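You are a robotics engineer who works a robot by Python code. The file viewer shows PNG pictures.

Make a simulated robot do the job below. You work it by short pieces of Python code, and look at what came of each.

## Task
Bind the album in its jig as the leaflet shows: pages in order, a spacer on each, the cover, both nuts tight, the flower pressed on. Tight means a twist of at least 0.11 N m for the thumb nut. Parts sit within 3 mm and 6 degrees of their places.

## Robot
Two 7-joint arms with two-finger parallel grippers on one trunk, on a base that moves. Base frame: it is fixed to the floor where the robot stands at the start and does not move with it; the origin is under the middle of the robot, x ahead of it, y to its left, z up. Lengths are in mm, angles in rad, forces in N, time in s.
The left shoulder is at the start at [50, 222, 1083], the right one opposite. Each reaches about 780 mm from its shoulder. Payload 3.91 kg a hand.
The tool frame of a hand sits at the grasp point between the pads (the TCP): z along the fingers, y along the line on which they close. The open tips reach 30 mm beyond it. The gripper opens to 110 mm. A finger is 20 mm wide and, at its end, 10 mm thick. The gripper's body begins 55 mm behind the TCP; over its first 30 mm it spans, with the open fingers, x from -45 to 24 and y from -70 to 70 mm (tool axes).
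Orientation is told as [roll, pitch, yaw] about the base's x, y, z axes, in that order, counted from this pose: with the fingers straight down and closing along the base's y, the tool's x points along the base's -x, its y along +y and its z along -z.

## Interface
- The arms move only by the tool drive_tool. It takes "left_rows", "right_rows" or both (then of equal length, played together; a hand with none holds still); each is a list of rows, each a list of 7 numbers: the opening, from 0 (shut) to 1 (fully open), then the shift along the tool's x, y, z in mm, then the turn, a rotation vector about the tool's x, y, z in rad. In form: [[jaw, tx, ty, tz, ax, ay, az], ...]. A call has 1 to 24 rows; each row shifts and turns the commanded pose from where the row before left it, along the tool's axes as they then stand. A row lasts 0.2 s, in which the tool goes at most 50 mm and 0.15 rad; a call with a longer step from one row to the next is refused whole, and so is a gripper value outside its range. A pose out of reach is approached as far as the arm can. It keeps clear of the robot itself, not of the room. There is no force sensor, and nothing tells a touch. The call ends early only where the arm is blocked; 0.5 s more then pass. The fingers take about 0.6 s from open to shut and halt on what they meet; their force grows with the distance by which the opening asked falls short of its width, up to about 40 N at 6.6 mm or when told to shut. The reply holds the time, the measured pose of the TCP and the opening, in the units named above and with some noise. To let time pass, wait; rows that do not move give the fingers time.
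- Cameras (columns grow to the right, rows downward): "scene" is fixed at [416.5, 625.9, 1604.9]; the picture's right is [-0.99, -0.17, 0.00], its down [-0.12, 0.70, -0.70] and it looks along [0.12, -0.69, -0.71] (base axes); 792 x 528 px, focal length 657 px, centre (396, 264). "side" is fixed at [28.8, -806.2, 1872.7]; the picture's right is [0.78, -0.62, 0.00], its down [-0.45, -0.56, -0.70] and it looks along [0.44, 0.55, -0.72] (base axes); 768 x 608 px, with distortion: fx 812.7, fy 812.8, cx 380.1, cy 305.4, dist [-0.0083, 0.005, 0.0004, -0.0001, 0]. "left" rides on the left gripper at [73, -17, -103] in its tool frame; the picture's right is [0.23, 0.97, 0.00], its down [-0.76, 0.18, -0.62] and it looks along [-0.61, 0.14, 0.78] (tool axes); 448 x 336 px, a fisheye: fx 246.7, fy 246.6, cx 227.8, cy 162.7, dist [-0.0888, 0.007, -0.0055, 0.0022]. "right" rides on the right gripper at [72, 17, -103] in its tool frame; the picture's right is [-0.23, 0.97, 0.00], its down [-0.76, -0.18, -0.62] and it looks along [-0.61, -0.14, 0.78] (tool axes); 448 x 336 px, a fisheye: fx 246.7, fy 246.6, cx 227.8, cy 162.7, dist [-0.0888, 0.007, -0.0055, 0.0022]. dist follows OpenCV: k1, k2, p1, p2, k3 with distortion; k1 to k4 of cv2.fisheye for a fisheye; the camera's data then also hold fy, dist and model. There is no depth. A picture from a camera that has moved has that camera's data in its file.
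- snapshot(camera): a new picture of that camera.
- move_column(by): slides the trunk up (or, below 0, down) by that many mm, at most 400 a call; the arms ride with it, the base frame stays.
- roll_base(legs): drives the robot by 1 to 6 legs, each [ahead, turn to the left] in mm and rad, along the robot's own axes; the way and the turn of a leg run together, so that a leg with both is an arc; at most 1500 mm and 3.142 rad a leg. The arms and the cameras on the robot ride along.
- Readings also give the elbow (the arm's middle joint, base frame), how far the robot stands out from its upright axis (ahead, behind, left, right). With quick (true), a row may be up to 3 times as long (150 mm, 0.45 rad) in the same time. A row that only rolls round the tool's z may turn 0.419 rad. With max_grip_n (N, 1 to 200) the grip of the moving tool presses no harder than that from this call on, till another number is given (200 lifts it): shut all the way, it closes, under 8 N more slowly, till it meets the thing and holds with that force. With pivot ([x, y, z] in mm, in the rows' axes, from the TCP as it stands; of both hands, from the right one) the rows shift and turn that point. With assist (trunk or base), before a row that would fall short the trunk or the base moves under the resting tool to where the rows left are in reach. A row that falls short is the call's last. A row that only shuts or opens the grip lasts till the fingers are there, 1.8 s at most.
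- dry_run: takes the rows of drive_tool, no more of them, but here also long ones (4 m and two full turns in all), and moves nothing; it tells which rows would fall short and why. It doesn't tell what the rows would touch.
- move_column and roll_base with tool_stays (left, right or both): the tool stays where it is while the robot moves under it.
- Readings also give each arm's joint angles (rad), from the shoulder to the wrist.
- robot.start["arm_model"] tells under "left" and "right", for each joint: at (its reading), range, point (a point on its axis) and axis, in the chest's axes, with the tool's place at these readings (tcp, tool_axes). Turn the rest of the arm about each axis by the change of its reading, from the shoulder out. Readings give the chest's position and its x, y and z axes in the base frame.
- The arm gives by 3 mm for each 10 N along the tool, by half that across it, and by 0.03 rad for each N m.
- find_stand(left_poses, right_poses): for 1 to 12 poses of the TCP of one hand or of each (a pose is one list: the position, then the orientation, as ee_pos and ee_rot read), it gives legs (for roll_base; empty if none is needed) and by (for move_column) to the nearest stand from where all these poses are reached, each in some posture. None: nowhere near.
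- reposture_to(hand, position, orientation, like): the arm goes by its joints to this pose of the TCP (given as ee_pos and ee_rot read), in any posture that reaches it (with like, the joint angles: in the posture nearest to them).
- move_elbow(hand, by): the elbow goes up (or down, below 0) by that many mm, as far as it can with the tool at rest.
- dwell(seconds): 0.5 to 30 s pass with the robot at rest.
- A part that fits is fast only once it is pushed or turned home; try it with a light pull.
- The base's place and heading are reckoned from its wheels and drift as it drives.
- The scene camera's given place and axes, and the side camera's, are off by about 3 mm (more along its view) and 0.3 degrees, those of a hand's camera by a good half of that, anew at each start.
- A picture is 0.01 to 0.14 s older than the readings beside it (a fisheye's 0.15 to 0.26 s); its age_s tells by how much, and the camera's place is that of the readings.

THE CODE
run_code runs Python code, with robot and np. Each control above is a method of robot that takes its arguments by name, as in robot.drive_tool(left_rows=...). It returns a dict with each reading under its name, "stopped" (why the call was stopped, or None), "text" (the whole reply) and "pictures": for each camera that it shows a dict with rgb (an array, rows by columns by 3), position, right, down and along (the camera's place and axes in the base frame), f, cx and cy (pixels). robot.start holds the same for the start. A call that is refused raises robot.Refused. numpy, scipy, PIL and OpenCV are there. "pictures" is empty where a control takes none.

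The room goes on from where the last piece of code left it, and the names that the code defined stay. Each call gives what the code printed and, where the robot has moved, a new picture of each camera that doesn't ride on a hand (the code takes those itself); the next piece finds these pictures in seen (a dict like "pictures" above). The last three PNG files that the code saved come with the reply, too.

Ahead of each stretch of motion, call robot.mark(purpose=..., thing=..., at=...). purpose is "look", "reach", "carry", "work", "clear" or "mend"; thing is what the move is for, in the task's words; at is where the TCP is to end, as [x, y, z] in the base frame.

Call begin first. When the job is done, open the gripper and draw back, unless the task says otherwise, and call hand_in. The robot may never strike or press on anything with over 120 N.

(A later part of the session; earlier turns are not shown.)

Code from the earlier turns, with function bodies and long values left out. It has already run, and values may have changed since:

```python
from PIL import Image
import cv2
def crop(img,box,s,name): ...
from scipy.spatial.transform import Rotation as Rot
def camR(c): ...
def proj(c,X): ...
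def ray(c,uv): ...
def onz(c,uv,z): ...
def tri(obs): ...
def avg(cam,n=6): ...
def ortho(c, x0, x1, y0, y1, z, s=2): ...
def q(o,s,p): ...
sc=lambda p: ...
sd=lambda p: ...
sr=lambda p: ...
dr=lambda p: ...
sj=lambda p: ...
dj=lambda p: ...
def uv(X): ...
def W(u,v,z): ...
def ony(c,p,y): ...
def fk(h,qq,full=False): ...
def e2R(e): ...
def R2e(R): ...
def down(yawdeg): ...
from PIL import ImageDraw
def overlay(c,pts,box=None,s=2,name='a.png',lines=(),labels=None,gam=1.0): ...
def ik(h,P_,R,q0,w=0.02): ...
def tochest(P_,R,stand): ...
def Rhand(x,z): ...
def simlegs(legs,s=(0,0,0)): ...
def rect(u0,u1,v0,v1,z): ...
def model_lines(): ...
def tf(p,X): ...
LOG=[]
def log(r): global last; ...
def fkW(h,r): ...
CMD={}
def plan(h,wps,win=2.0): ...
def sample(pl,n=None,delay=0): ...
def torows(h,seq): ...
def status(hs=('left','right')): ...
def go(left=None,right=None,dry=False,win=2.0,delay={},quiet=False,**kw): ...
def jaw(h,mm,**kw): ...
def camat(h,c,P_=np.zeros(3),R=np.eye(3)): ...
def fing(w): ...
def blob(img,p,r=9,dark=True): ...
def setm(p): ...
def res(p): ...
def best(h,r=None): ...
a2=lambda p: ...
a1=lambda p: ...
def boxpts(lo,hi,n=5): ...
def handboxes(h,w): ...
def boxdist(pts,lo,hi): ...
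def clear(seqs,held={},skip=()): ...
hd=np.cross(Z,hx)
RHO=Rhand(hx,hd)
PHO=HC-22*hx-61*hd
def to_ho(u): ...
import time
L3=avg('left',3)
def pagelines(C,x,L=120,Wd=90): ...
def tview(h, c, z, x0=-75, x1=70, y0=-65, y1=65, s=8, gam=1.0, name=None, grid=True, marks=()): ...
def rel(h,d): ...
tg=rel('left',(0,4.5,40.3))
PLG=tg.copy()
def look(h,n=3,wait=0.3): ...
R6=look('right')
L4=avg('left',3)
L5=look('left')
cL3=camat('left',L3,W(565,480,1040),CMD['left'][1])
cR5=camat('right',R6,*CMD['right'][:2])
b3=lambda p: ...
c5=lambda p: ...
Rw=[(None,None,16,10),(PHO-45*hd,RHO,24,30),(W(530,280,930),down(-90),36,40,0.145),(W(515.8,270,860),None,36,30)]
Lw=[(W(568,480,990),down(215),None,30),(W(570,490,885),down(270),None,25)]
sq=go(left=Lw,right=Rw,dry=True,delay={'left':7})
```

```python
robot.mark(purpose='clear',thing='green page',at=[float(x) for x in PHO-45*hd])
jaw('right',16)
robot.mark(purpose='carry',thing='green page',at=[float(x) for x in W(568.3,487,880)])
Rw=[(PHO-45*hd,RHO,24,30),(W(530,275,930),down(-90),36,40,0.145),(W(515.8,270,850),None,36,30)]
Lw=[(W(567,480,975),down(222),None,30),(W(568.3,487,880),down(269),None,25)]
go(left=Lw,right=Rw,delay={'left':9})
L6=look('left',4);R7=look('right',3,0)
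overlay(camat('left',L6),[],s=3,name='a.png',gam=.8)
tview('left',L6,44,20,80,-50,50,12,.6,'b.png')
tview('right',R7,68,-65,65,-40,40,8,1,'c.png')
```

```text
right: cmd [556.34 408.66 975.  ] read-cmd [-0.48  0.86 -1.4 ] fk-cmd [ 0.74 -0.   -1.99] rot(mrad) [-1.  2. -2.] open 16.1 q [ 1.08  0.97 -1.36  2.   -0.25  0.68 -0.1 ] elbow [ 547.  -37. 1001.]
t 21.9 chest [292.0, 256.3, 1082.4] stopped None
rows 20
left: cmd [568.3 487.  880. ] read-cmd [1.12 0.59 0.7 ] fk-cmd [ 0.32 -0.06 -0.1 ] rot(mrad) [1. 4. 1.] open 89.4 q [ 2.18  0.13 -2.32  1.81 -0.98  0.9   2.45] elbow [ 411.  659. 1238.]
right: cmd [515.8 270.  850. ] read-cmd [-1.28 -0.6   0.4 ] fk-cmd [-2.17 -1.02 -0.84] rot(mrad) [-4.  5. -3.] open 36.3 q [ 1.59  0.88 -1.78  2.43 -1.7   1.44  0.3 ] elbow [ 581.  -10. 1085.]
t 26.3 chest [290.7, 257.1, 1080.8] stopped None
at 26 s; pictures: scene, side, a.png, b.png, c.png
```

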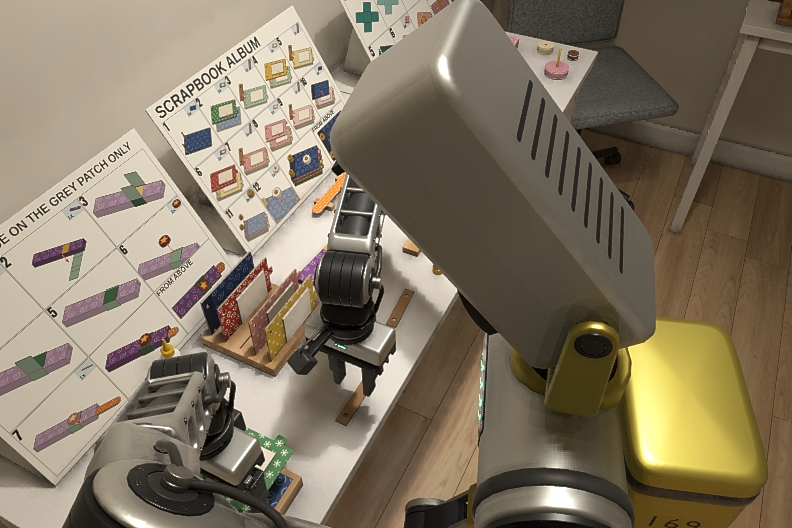

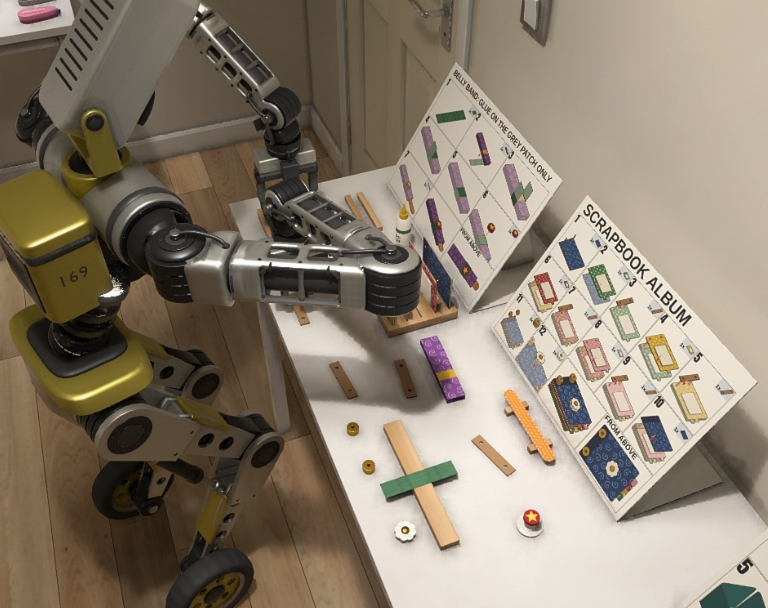

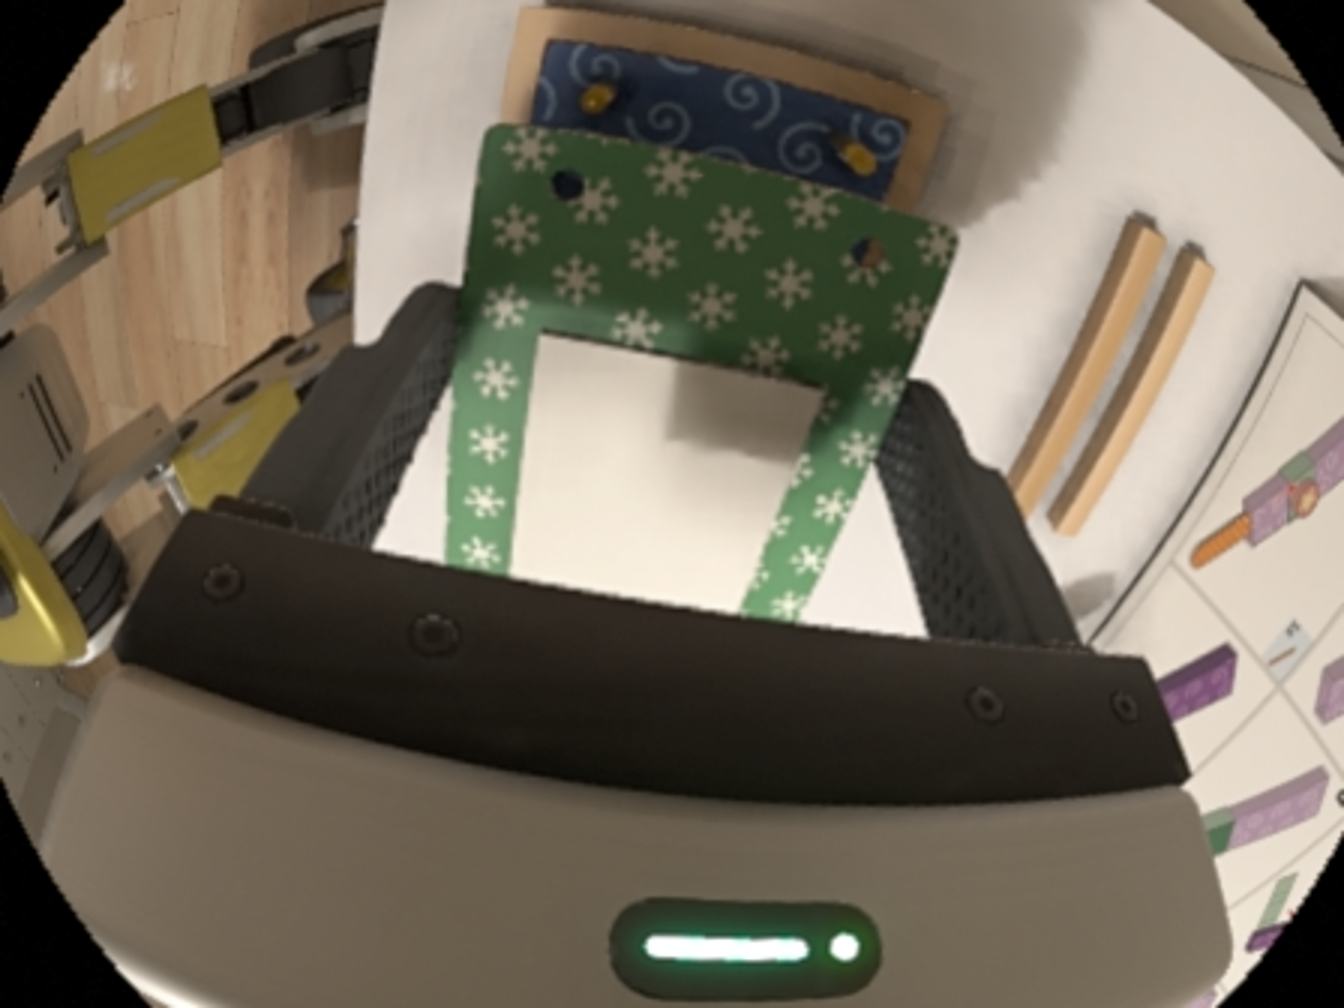

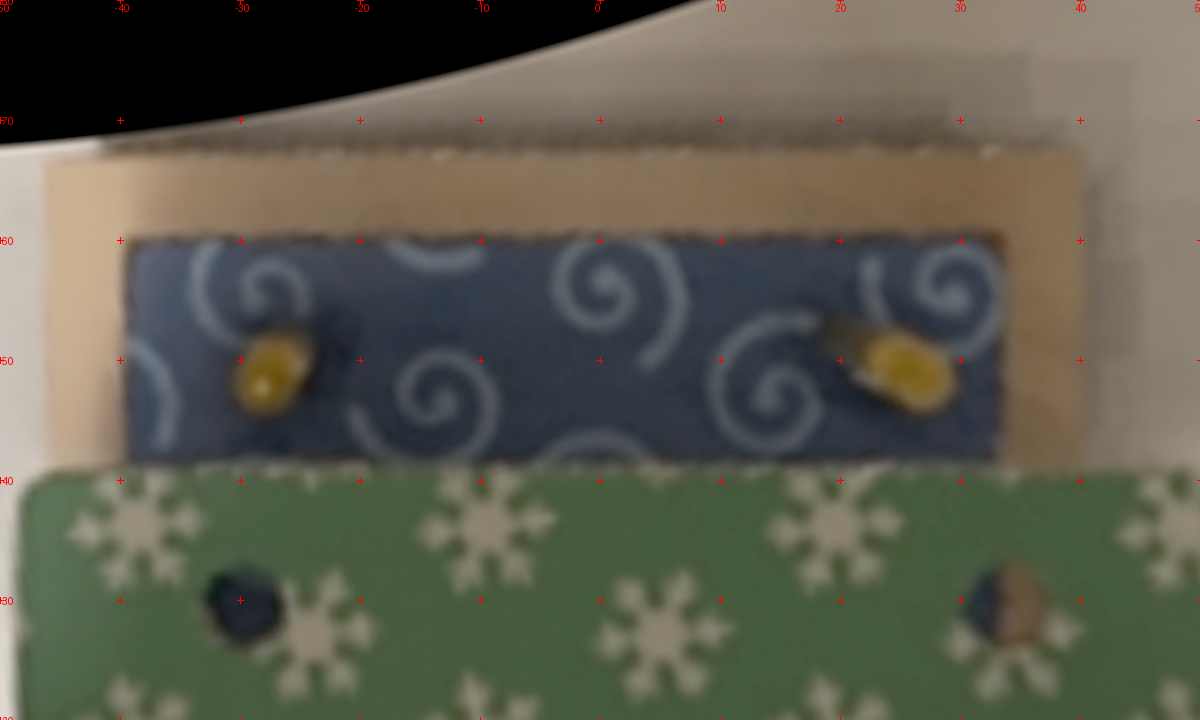

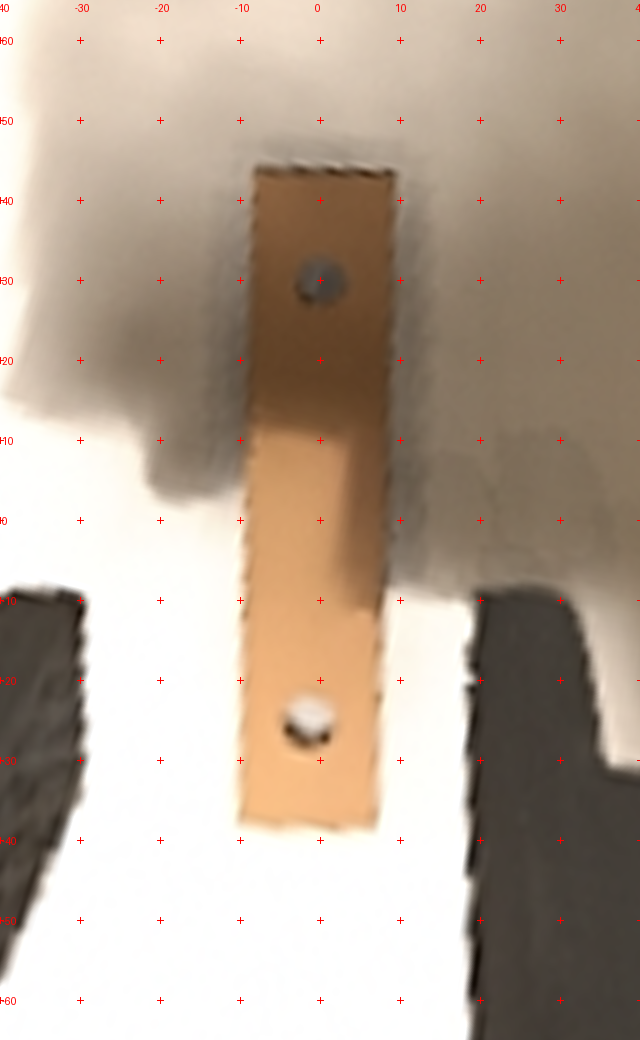

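```python
def zooms(h,c,items,name,r=7,s=40,gam=.6,circ=True):
    ims=[]
    for x,y,z,rad in items:
        a=tview(h,c,z,x-r,x+r,y-r,y+r,s,gam).astype(float); a=np.clip((a-np.percentile(a,1))/(np.percentile(a,99.5)-np.percentile(a,1))*255,0,255).astype(np.uint8)
        im=Image.fromarray(a); d=ImageDraw.Draw(im); m=r*s
        for rr in np.atleast_1d(rad):
            for t in np.linspace(0,2*np.pi,48): d.ellipse([m+rr*s*np.cos(t)-1,m+rr*s*np.sin(t)-1,m+rr*s*np.cos(t)+1,m+rr*s*np.sin(t)+1],fill=(0,255,255))
        d.line([m-6,m,m+6,m],fill=(255,0,0));d.line([m,m-6,m,m+6],fill=(255,0,0)); d.text((3,3),f'x{x:.1f} y{y:.1f} z{z:.1f}',fill=(255,0,0))
        ims.append(np.array(im))
    rows=[np.hstack(ims[i:i+2]) for i in range(0,len(ims),2)]
    Image.fromarray(np.vstack(rows)).save(name)
L6=look('left',10,0)
zooms('left',L6,[(48.1,-28.1,45,2.5),(48.4,27.1,45,2.5),(34.9,-27.85,25.2,3),(34.9,27.35,25.2,3)],'a.png')
```

```text
at 26 s; pictures: a.png
```

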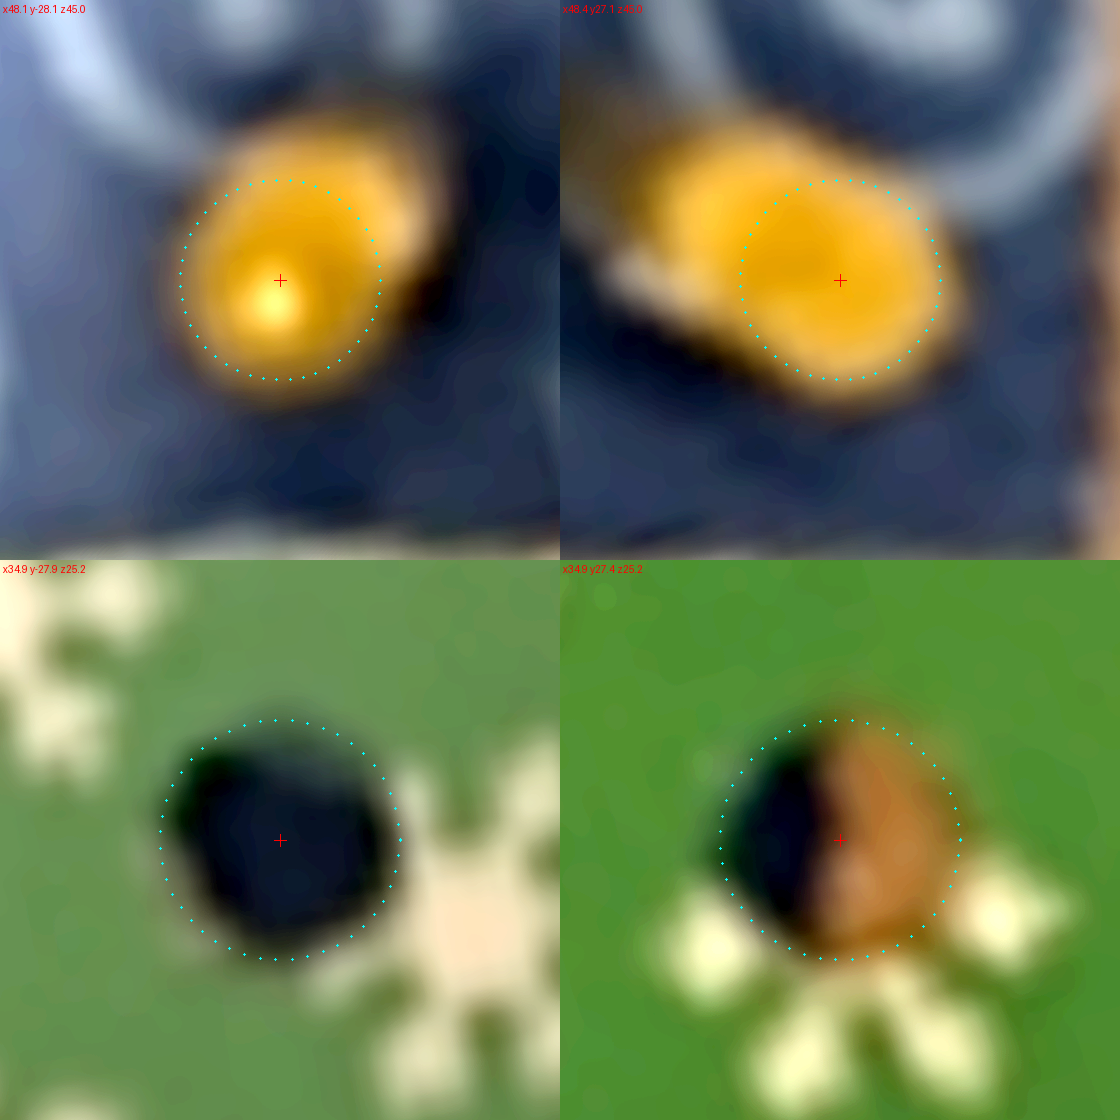

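```python
def rz(h,a): return CMD[h][1]@Rot.from_euler('z',a).as_matrix()
tg=rel('left',(13.1,-0.05,14))
robot.mark(purpose='carry',thing='green page',at=[float(x) for x in rel('left',(13.1,0,48))])
go(left=[(rel('left',(13.1,-0.05,7)),rz('left',-0.0045),None,9),(tg,None,None,6)])
L7=look('left',8)
zooms('left',L7,[(35,-27.9,31,2.7),(35,27.35,31,2.7),(35,-27.9,25.2,3.1),(35,27.35,25.2,3.1)],'a.png')
overlay(camat('left',L7),[],(140,0,340,120),6,name='b.png',gam=.7)
```

```text
rows 5
left: cmd [568.48 500.1  866.  ] read-cmd [ 1.07  0.08 -0.8 ] fk-cmd [ 0.28  0.01 -1.04] rot(mrad) [3. 3. 2.] open 89.4 q [ 2.16  0.15 -2.36  1.81 -1.01  0.87  2.45] elbow [ 415.  665. 1233.]
t 27.6 chest [290.7, 257.2, 1080.8] stopped None
at 28 s; pictures: scene, side, a.png, b.png
```

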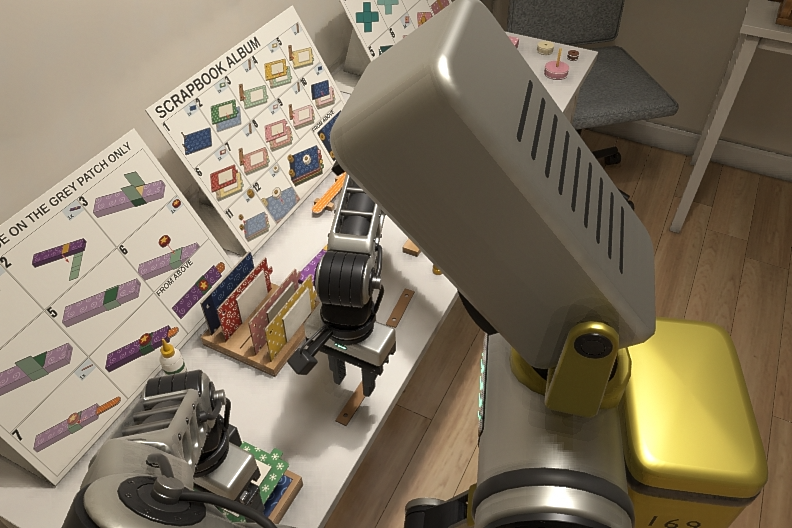

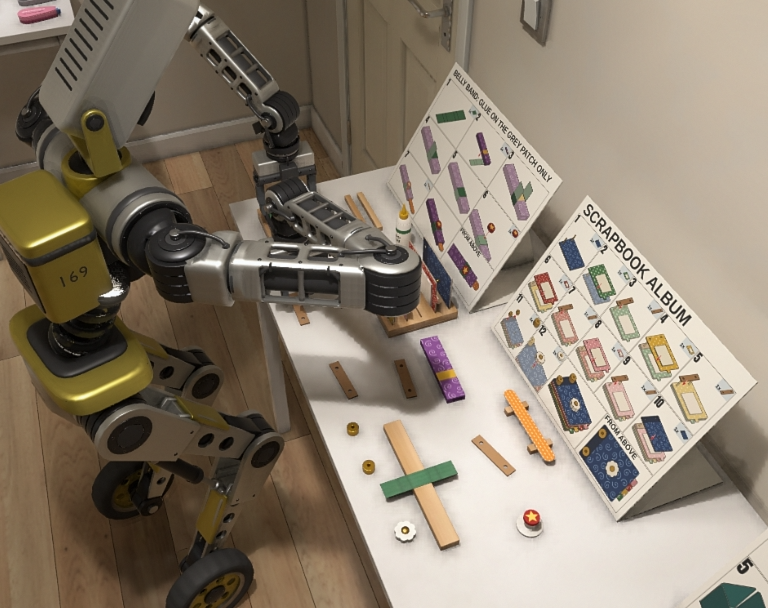

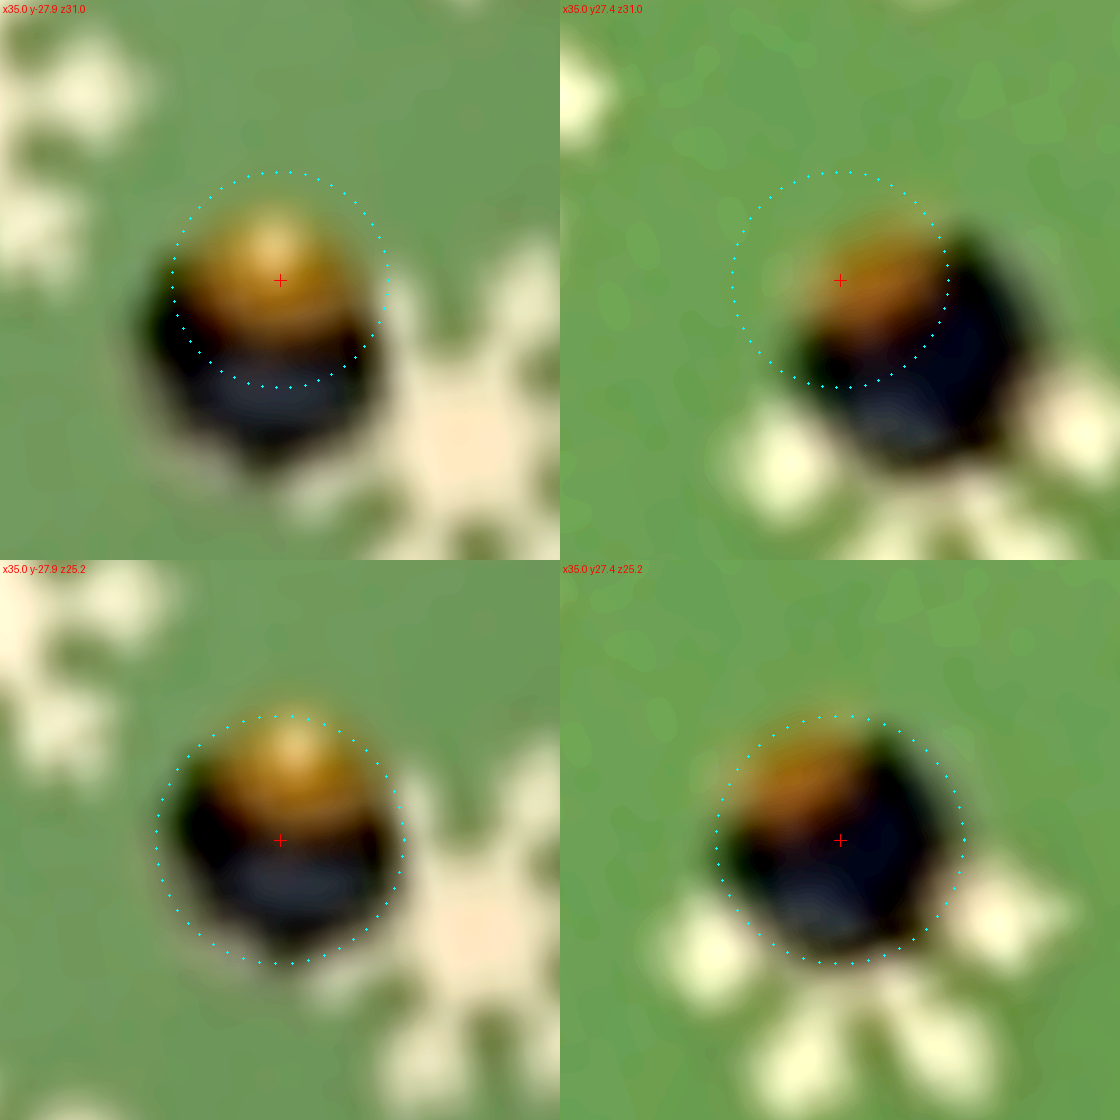

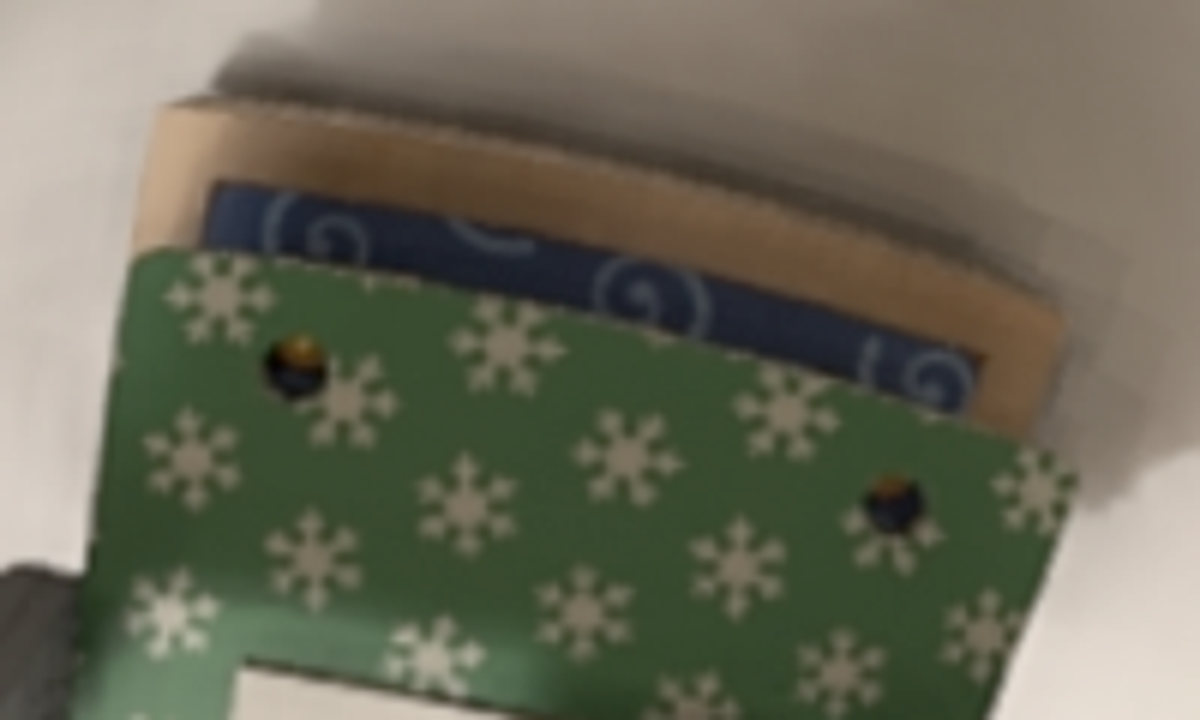

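```python
a=tview('left',L6,77,30,75,-60,60,11,.6,'a.png')
b=tview('left',L7,63,30-13.1,75-13.1,-60,60,11,.6,'b.png')
def ecc(a,b,mask,mode=cv2.MOTION_EUCLIDEAN):
    ga=cv2.GaussianBlur(cv2.cvtColor(a,cv2.COLOR_RGB2GRAY).astype(np.float32),(0,0),2); gb=cv2.GaussianBlur(cv2.cvtColor(b,cv2.COLOR_RGB2GRAY).astype(np.float32),(0,0),2)
    ga-=cv2.GaussianBlur(ga,(0,0),25); gb-=cv2.GaussianBlur(gb,(0,0),25)
    Wm=np.eye(2,3,dtype=np.float32); cc,Wm=cv2.findTransformECC(ga,gb,Wm,mode,(3,200,1e-6),mask,1); return cc,Wm
m=np.zeros(a.shape[:2],np.uint8); m[int(11*7):int(11*22),int(11*4):int(11*116)]=255
for mode in (cv2.MOTION_EUCLIDEAN,cv2.MOTION_AFFINE):
    cc,Wm=ecc(a,b,m,mode); print(cc,Wm.tolist())
    for y in (-28,28):
        p=np.array([(y+60)*11,(75-55)*11,1]); d=(Wm@p-p[:2])/11; print('y',y,'dx',-d[1],'dy',d[0])
```

```text
0.4467742957996784 [[0.9998691082000732, 0.016179854050278664, -2.0735745429992676], [-0.016179854050278664, 0.9998691082000732, 6.498060703277588]]
y -28 dx -0.07035962559960106 dy 0.13090176677161997
y 28 dx 0.8357122012160041 dy 0.12357182597572153
0.465434281845069 [[0.9979711174964905, -0.08401794731616974, 21.520713806152344], [0.014489749446511269, 0.7891753911972046, 22.964439392089844]]
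y -28 dx 1.6651438853957437 dy 0.2111453413963318
y 28 dx 0.8537179163911126 dy 0.09752792119979858
at 28 s; pictures: a.png, b.png
```

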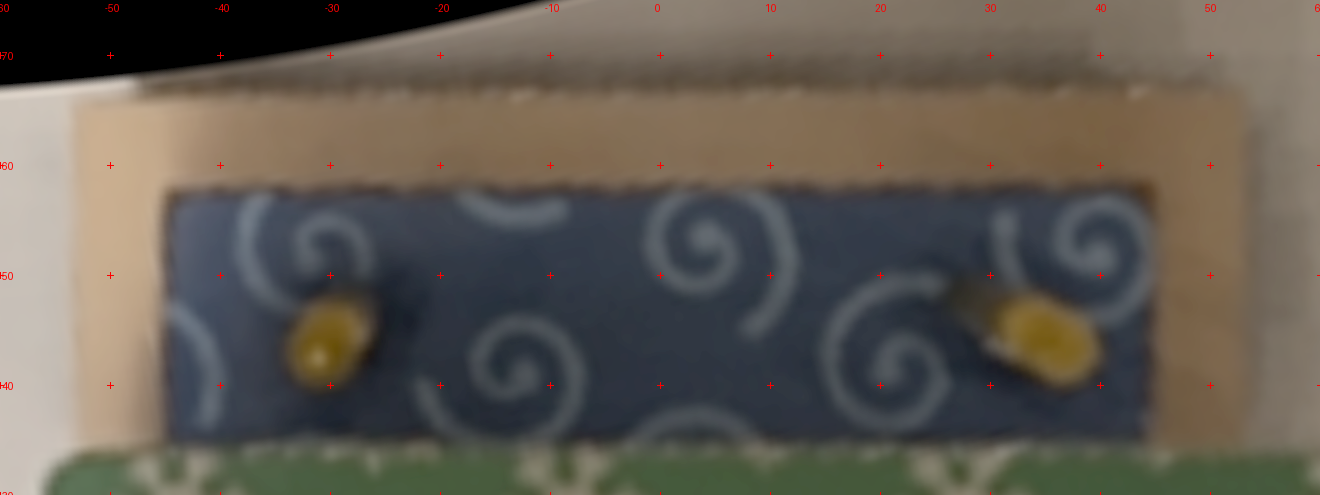

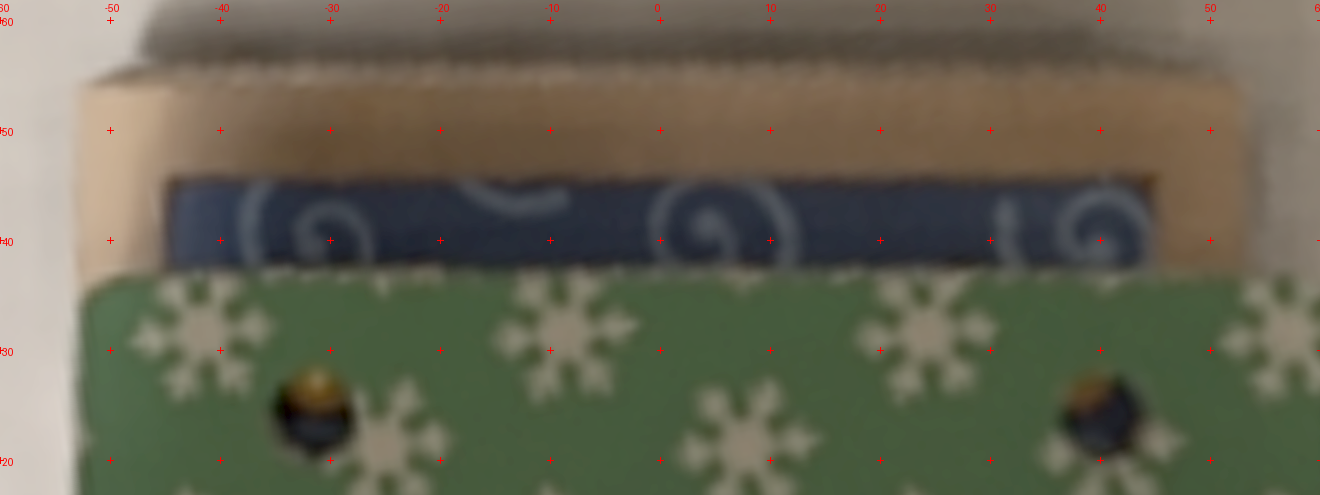

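```python
go(left=[(rel('left',(1.2,0,0.5)),None,None,2),(rel('left',(1.2,0,3)),None,None,4)],win=1)
L8=look('left',8)
zooms('left',L8,[(35,-27.9,28,2.7),(35,27.35,28,2.7)],'a.png')
b=tview('left',L8,60,30-13.1,75-13.1,-60,60,11,.6,'b.png')
```

```text
rows 3
left: cmd [568.49 501.3  863.  ] read-cmd [-0.02  0.01 -1.  ] fk-cmd [-0.47  0.38 -0.28] rot(mrad) [3. 3. 2.] open 89.4 q [ 2.15  0.15 -2.36  1.81 -1.01  0.87  2.45] elbow [ 412.  664. 1236.]
t 28.5 chest [290.7, 257.2, 1080.8] stopped None
at 29 s; pictures: scene, side, a.png, b.png
```

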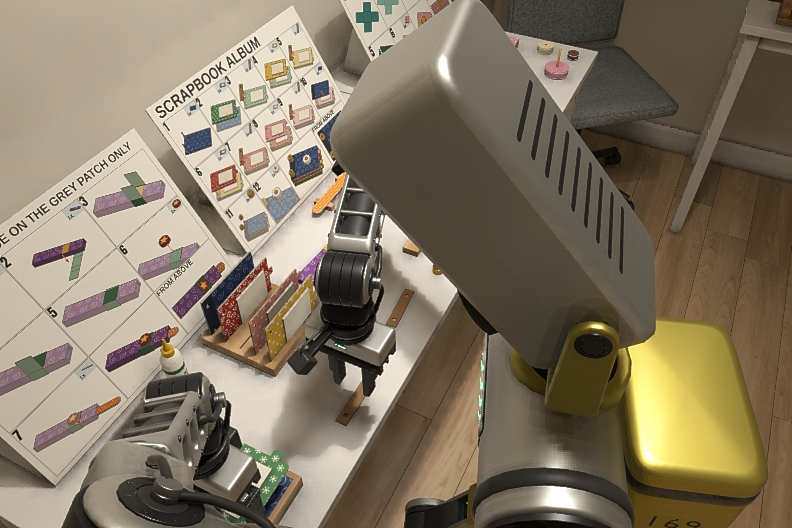

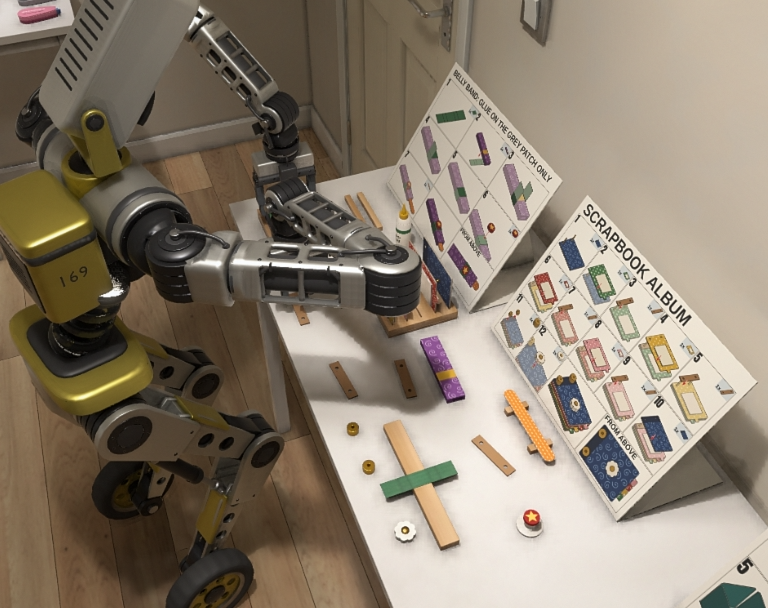

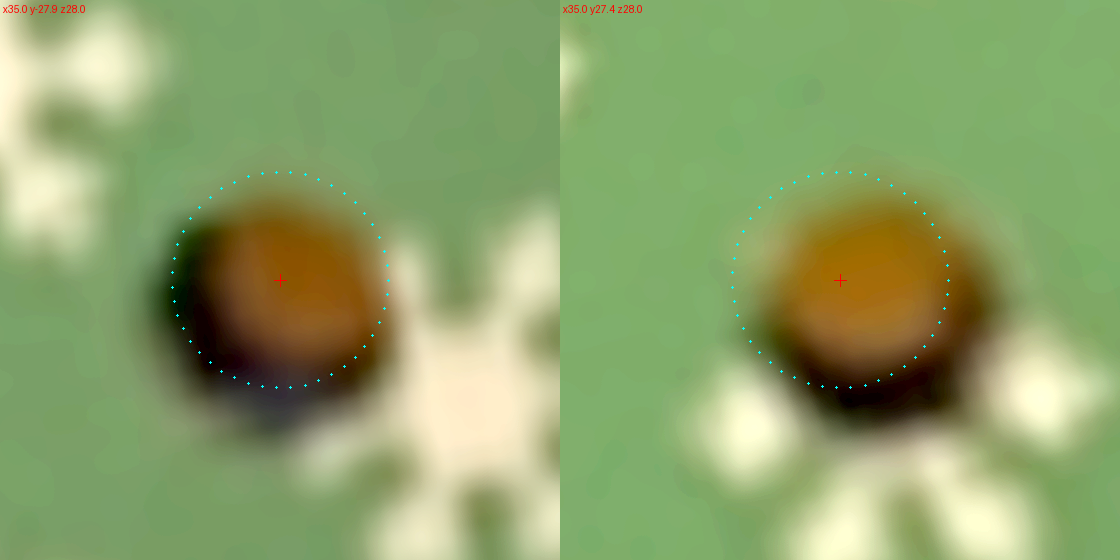

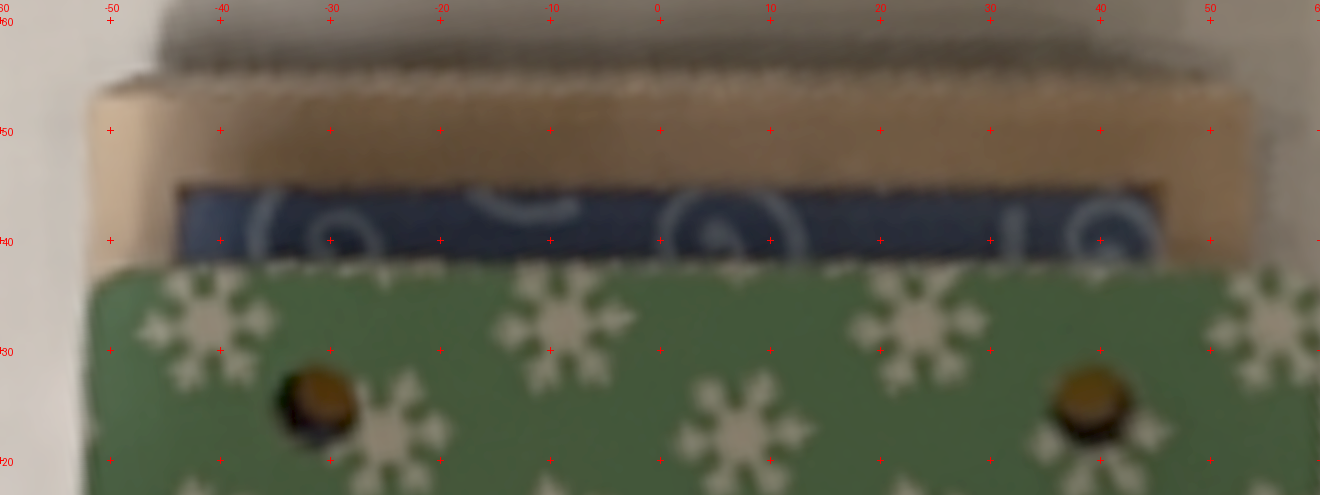

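```python
go(left=[(rel('left',(0.2,0.6,1)),None,None,2),(rel('left',(0.2,0.6,9)),None,None,4)],win=1)
L9=look('left',4)
zooms('left',L9,[(35,-27.9,25.2,3.1),(35,27.35,25.2,3.1)],'a.png')
b=tview('left',L9,51,-40,75-13.1,-60,60,9,.6,'b.png')
```

```text
rows 4
left: cmd [569.1  501.49 854.  ] read-cmd [ 1.81 -0.27 -0.3 ] fk-cmd [0.51 0.02 0.02] rot(mrad) [3. 3. 2.] open 89.4 q [ 2.13  0.14 -2.37  1.8  -1.02  0.85  2.46] elbow [ 418.  664. 1228.]
t 29.7 chest [290.7, 257.2, 1080.8] stopped None
at 30 s; pictures: scene, side, a.png, b.png
```

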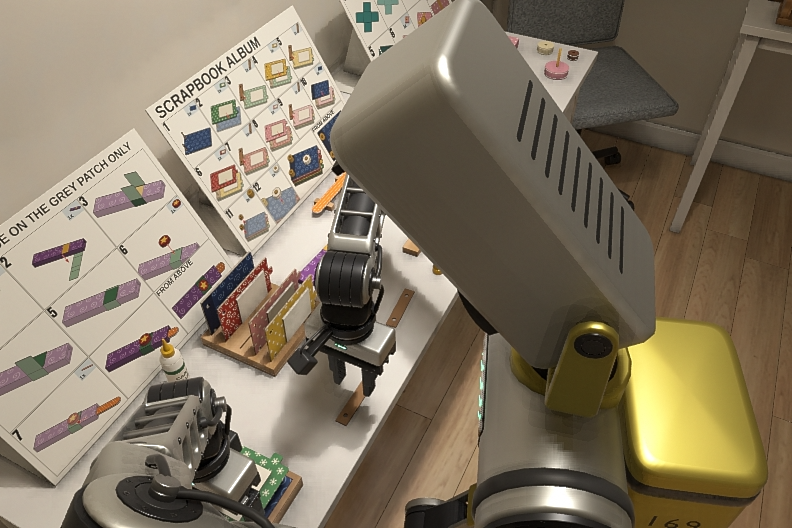

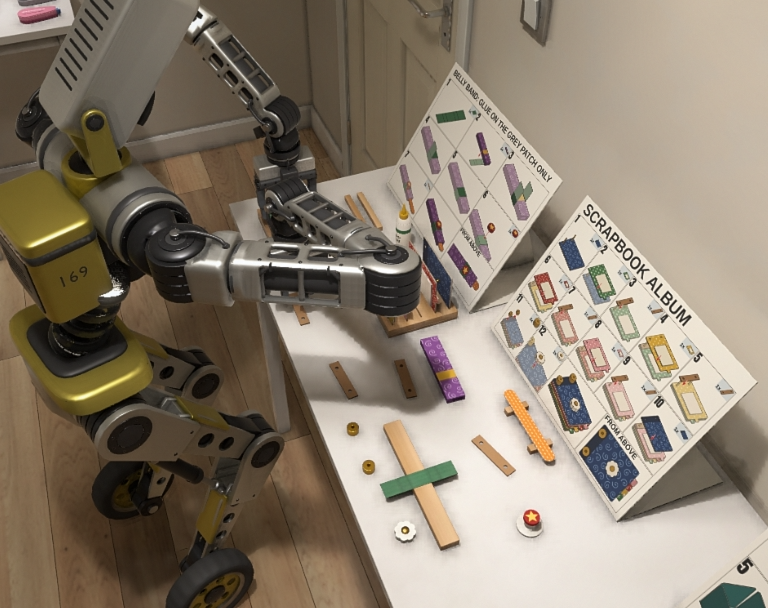

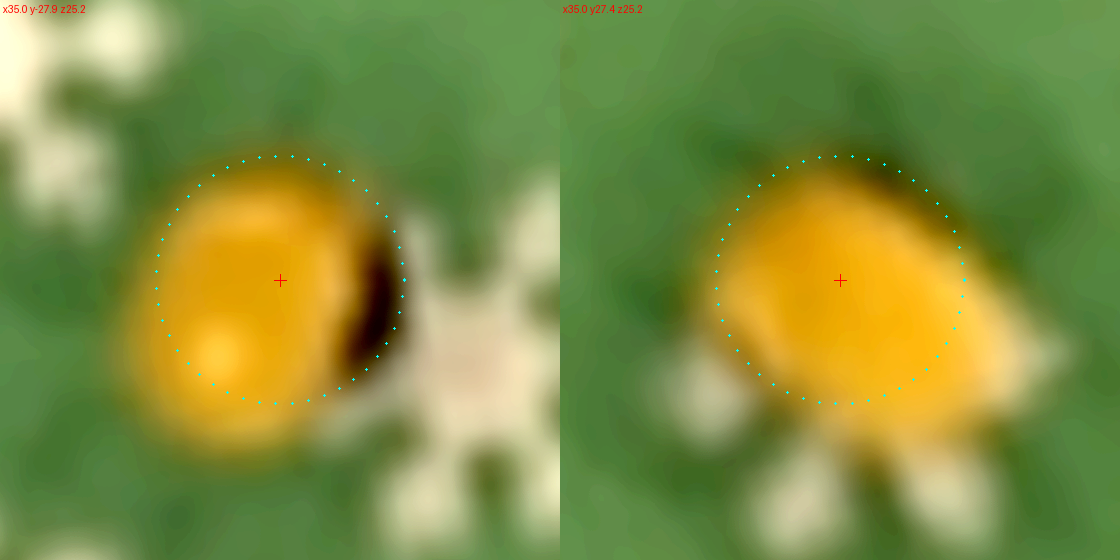

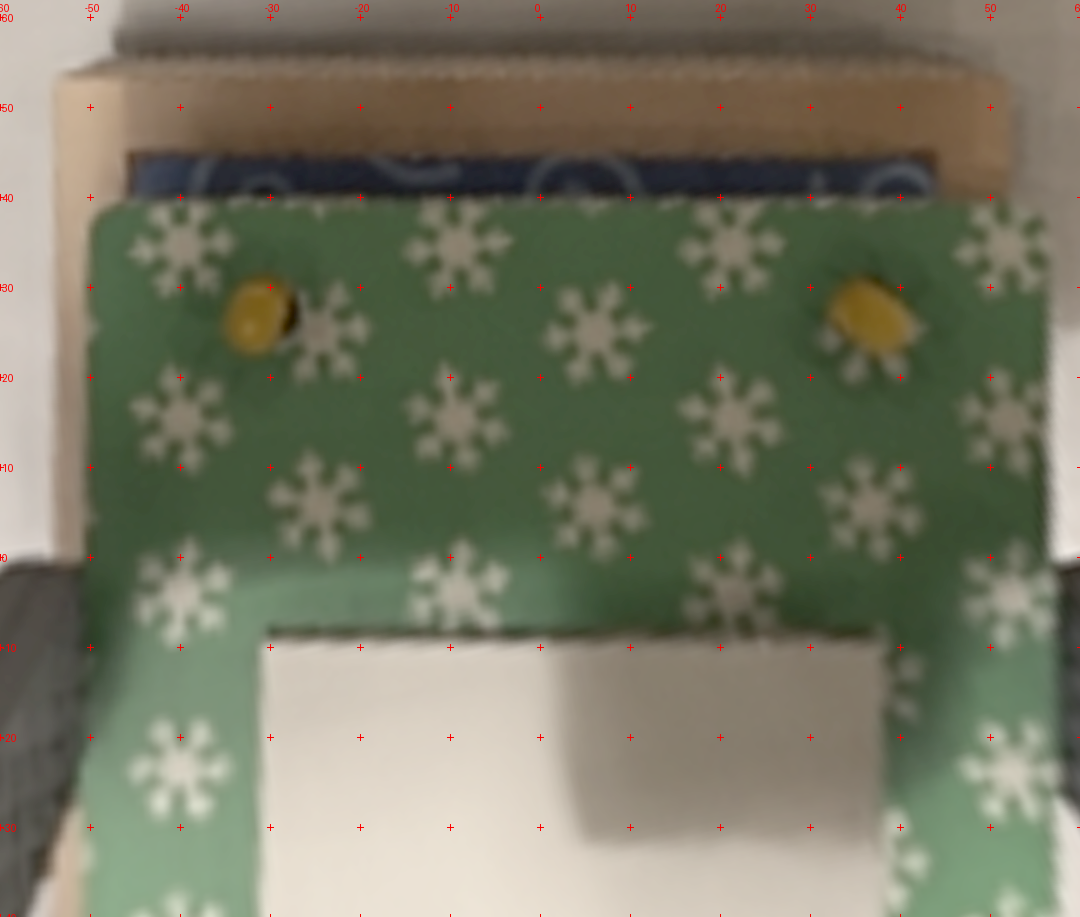

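```python
go(left=[(W(568.5,501.4,845),None,None,7),(W(568.5,501.4,834.8),None,None,5)],win=1.5)
L10=look('left',3)
robot.mark(purpose='clear',thing='green page',at=[float(x) for x in W(568.5,501.4,834.8)])
jaw('left',102)
L11=look('left',3)
tview('left',L10,25.2,-60,65,-60,60,7,.6,'a.png');tview('left',L11,29.5,-60,65,-60,60,7,.6,'b.png')
```

```text
rows 5
left: cmd [568.5 501.4 834.8] read-cmd [0.73 1.19 0.2 ] fk-cmd [ 1.59 -0.07  0.03] rot(mrad) [-5.  4.  3.] open 89.4 q [ 2.07  0.15 -2.37  1.8  -1.1   0.83  2.5 ] elbow [ 428.  673. 1215.]
t 31.1 chest [292.1, 256.7, 1082.5] stopped None
left: cmd [568.5 501.4 834.8] read-cmd [ 0.25  1.04 -0.1 ] fk-cmd [ 1.12  0.37 -0.67] rot(mrad) [-1. -3.  1.] open 102.2 q [ 2.07  0.15 -2.37  1.81 -1.11  0.82  2.51] elbow [ 428.  669. 1215.]
t 31.7 chest [292.2, 256.7, 1082.4] stopped None
at 32 s; pictures: scene, side, a.png, b.png
```

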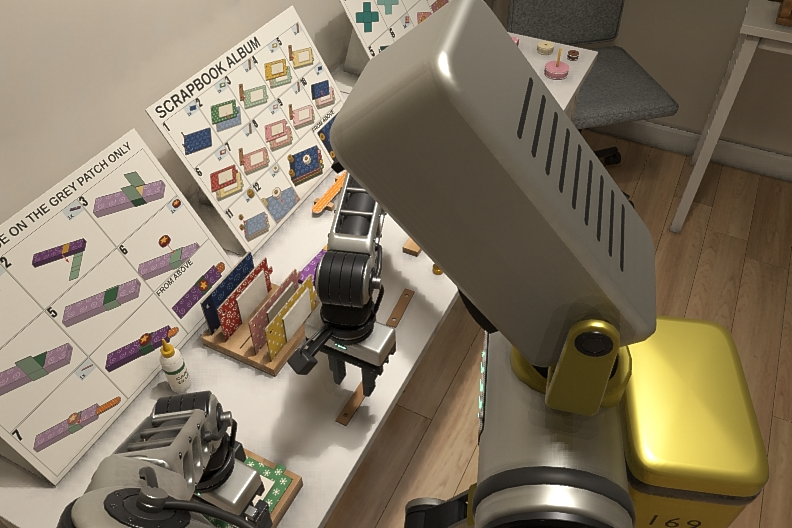

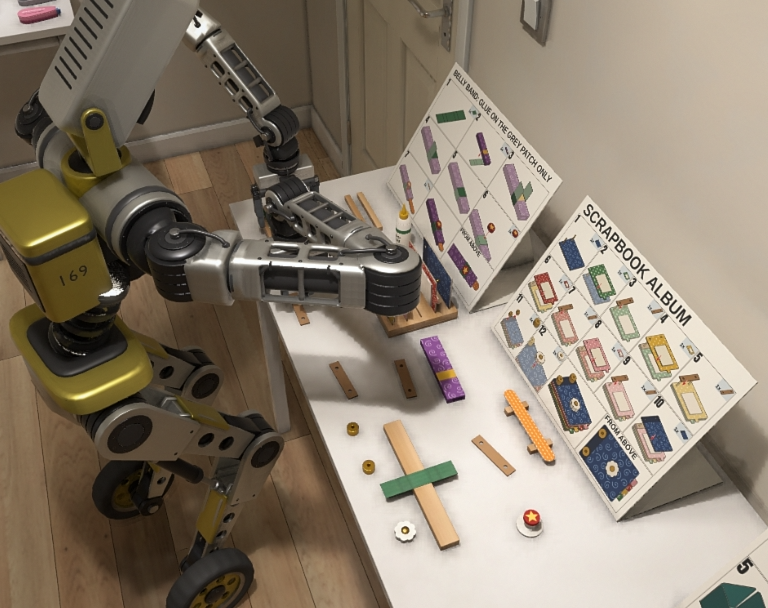

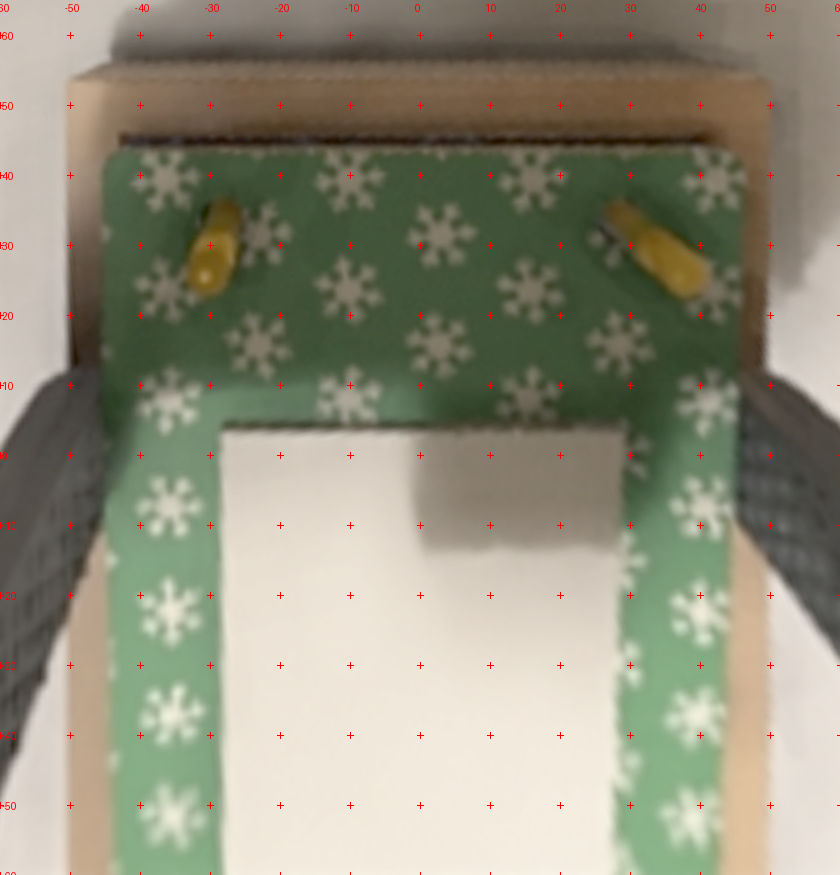

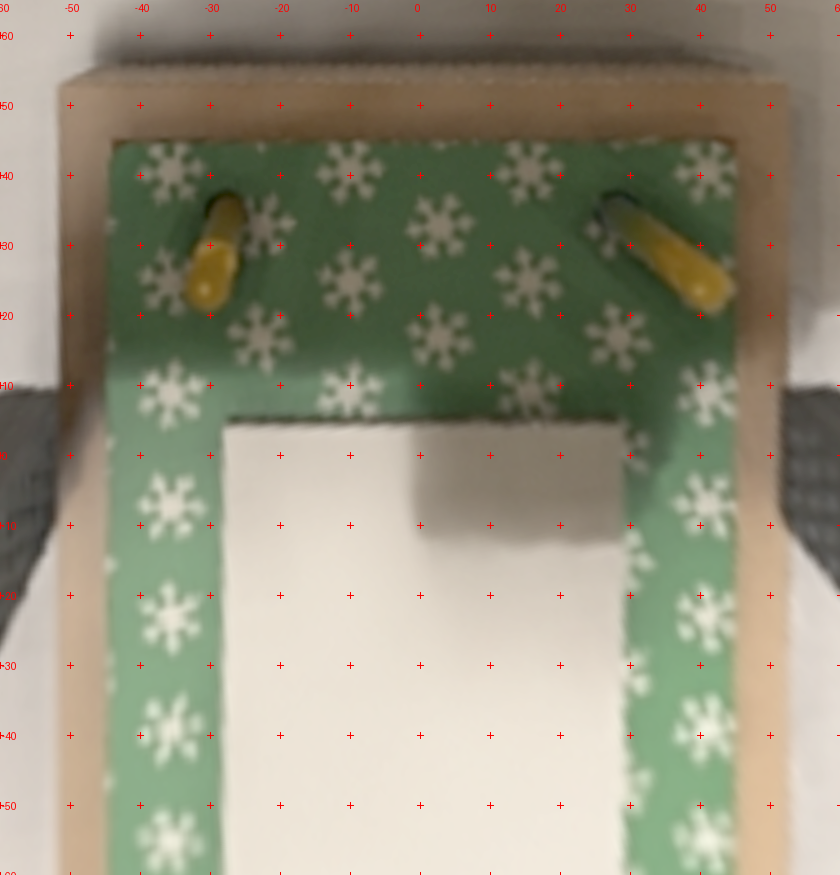

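```python
PLJ=W(568.5,501.4,0); RLJ=CMD['left'][1].copy()
R7=look('right',4,0)
zooms('right',R7,[(29.3,-0.05,69.5,3.1),(-26,-1.8,69.5,3.1)],'a.png',gam=1)
LWAIT=(W(530,710,1000),down(235))
Lw=[(W(568.5,501.4,900),None,110,30),(LWAIT[0],LWAIT[1],110,42)]
sq=go(left=Lw,dry=True)
```

```text
Traceback (most recent call last):
  File "code31", line 4, in <module>
    zooms('right',R7,[(29.3,-0.05,69.5,3.1),(-26,-1.8,69.5,3.1)],'a.png',gam=1)
    ~~~~~^^^^^^^^^^^^^^^^^^^^^^^^^^^^^^^^^^^^^^^^^^^^^^^^^^^^^^^^^^^^^^^^^^^^^^
  File "code25", line 11, in zooms
    rows=[np.hstack(ims[i:i+2]) for i in range(0,len(ims),2)]
          ~~~~~~~~~^^^^^^^^^^^^
ValueError: all the input array dimensions except for the concatenation axis must match exactly, but along dimension 0, the array at index 0 has size 559 and the array at index 1 has size 560
at 32 s; pictures: none, as the robot has not moved
```

```python
_tv=tview
def tview(h,c,z,x0=-75,x1=70,y0=-65,y1=65,s=8,gam=1.0,name=None,grid=True,marks=()):
    return _tv(h,c,z,x0-1e-6,x1,y0,y1+1e-6,s,gam,name,grid,marks)
zooms('right',R7,[(29.3,-0.05,69.5,3.1),(-26,-1.8,69.5,3.1)],'a.png',gam=1)
tview('right',R7,69.5,-50,50,-20,20,11,1,'b.png')
LWAIT=(W(530,710,1000),down(235))
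Lw=[(W(568.5,501.4,900),None,110,30),(LWAIT[0],LWAIT[1],110,42)]
sq=go(left=Lw,dry=True)
```

```text
rows 10
every row is in reach
at 32 s; pictures: scene, side, a.png, b.png
```

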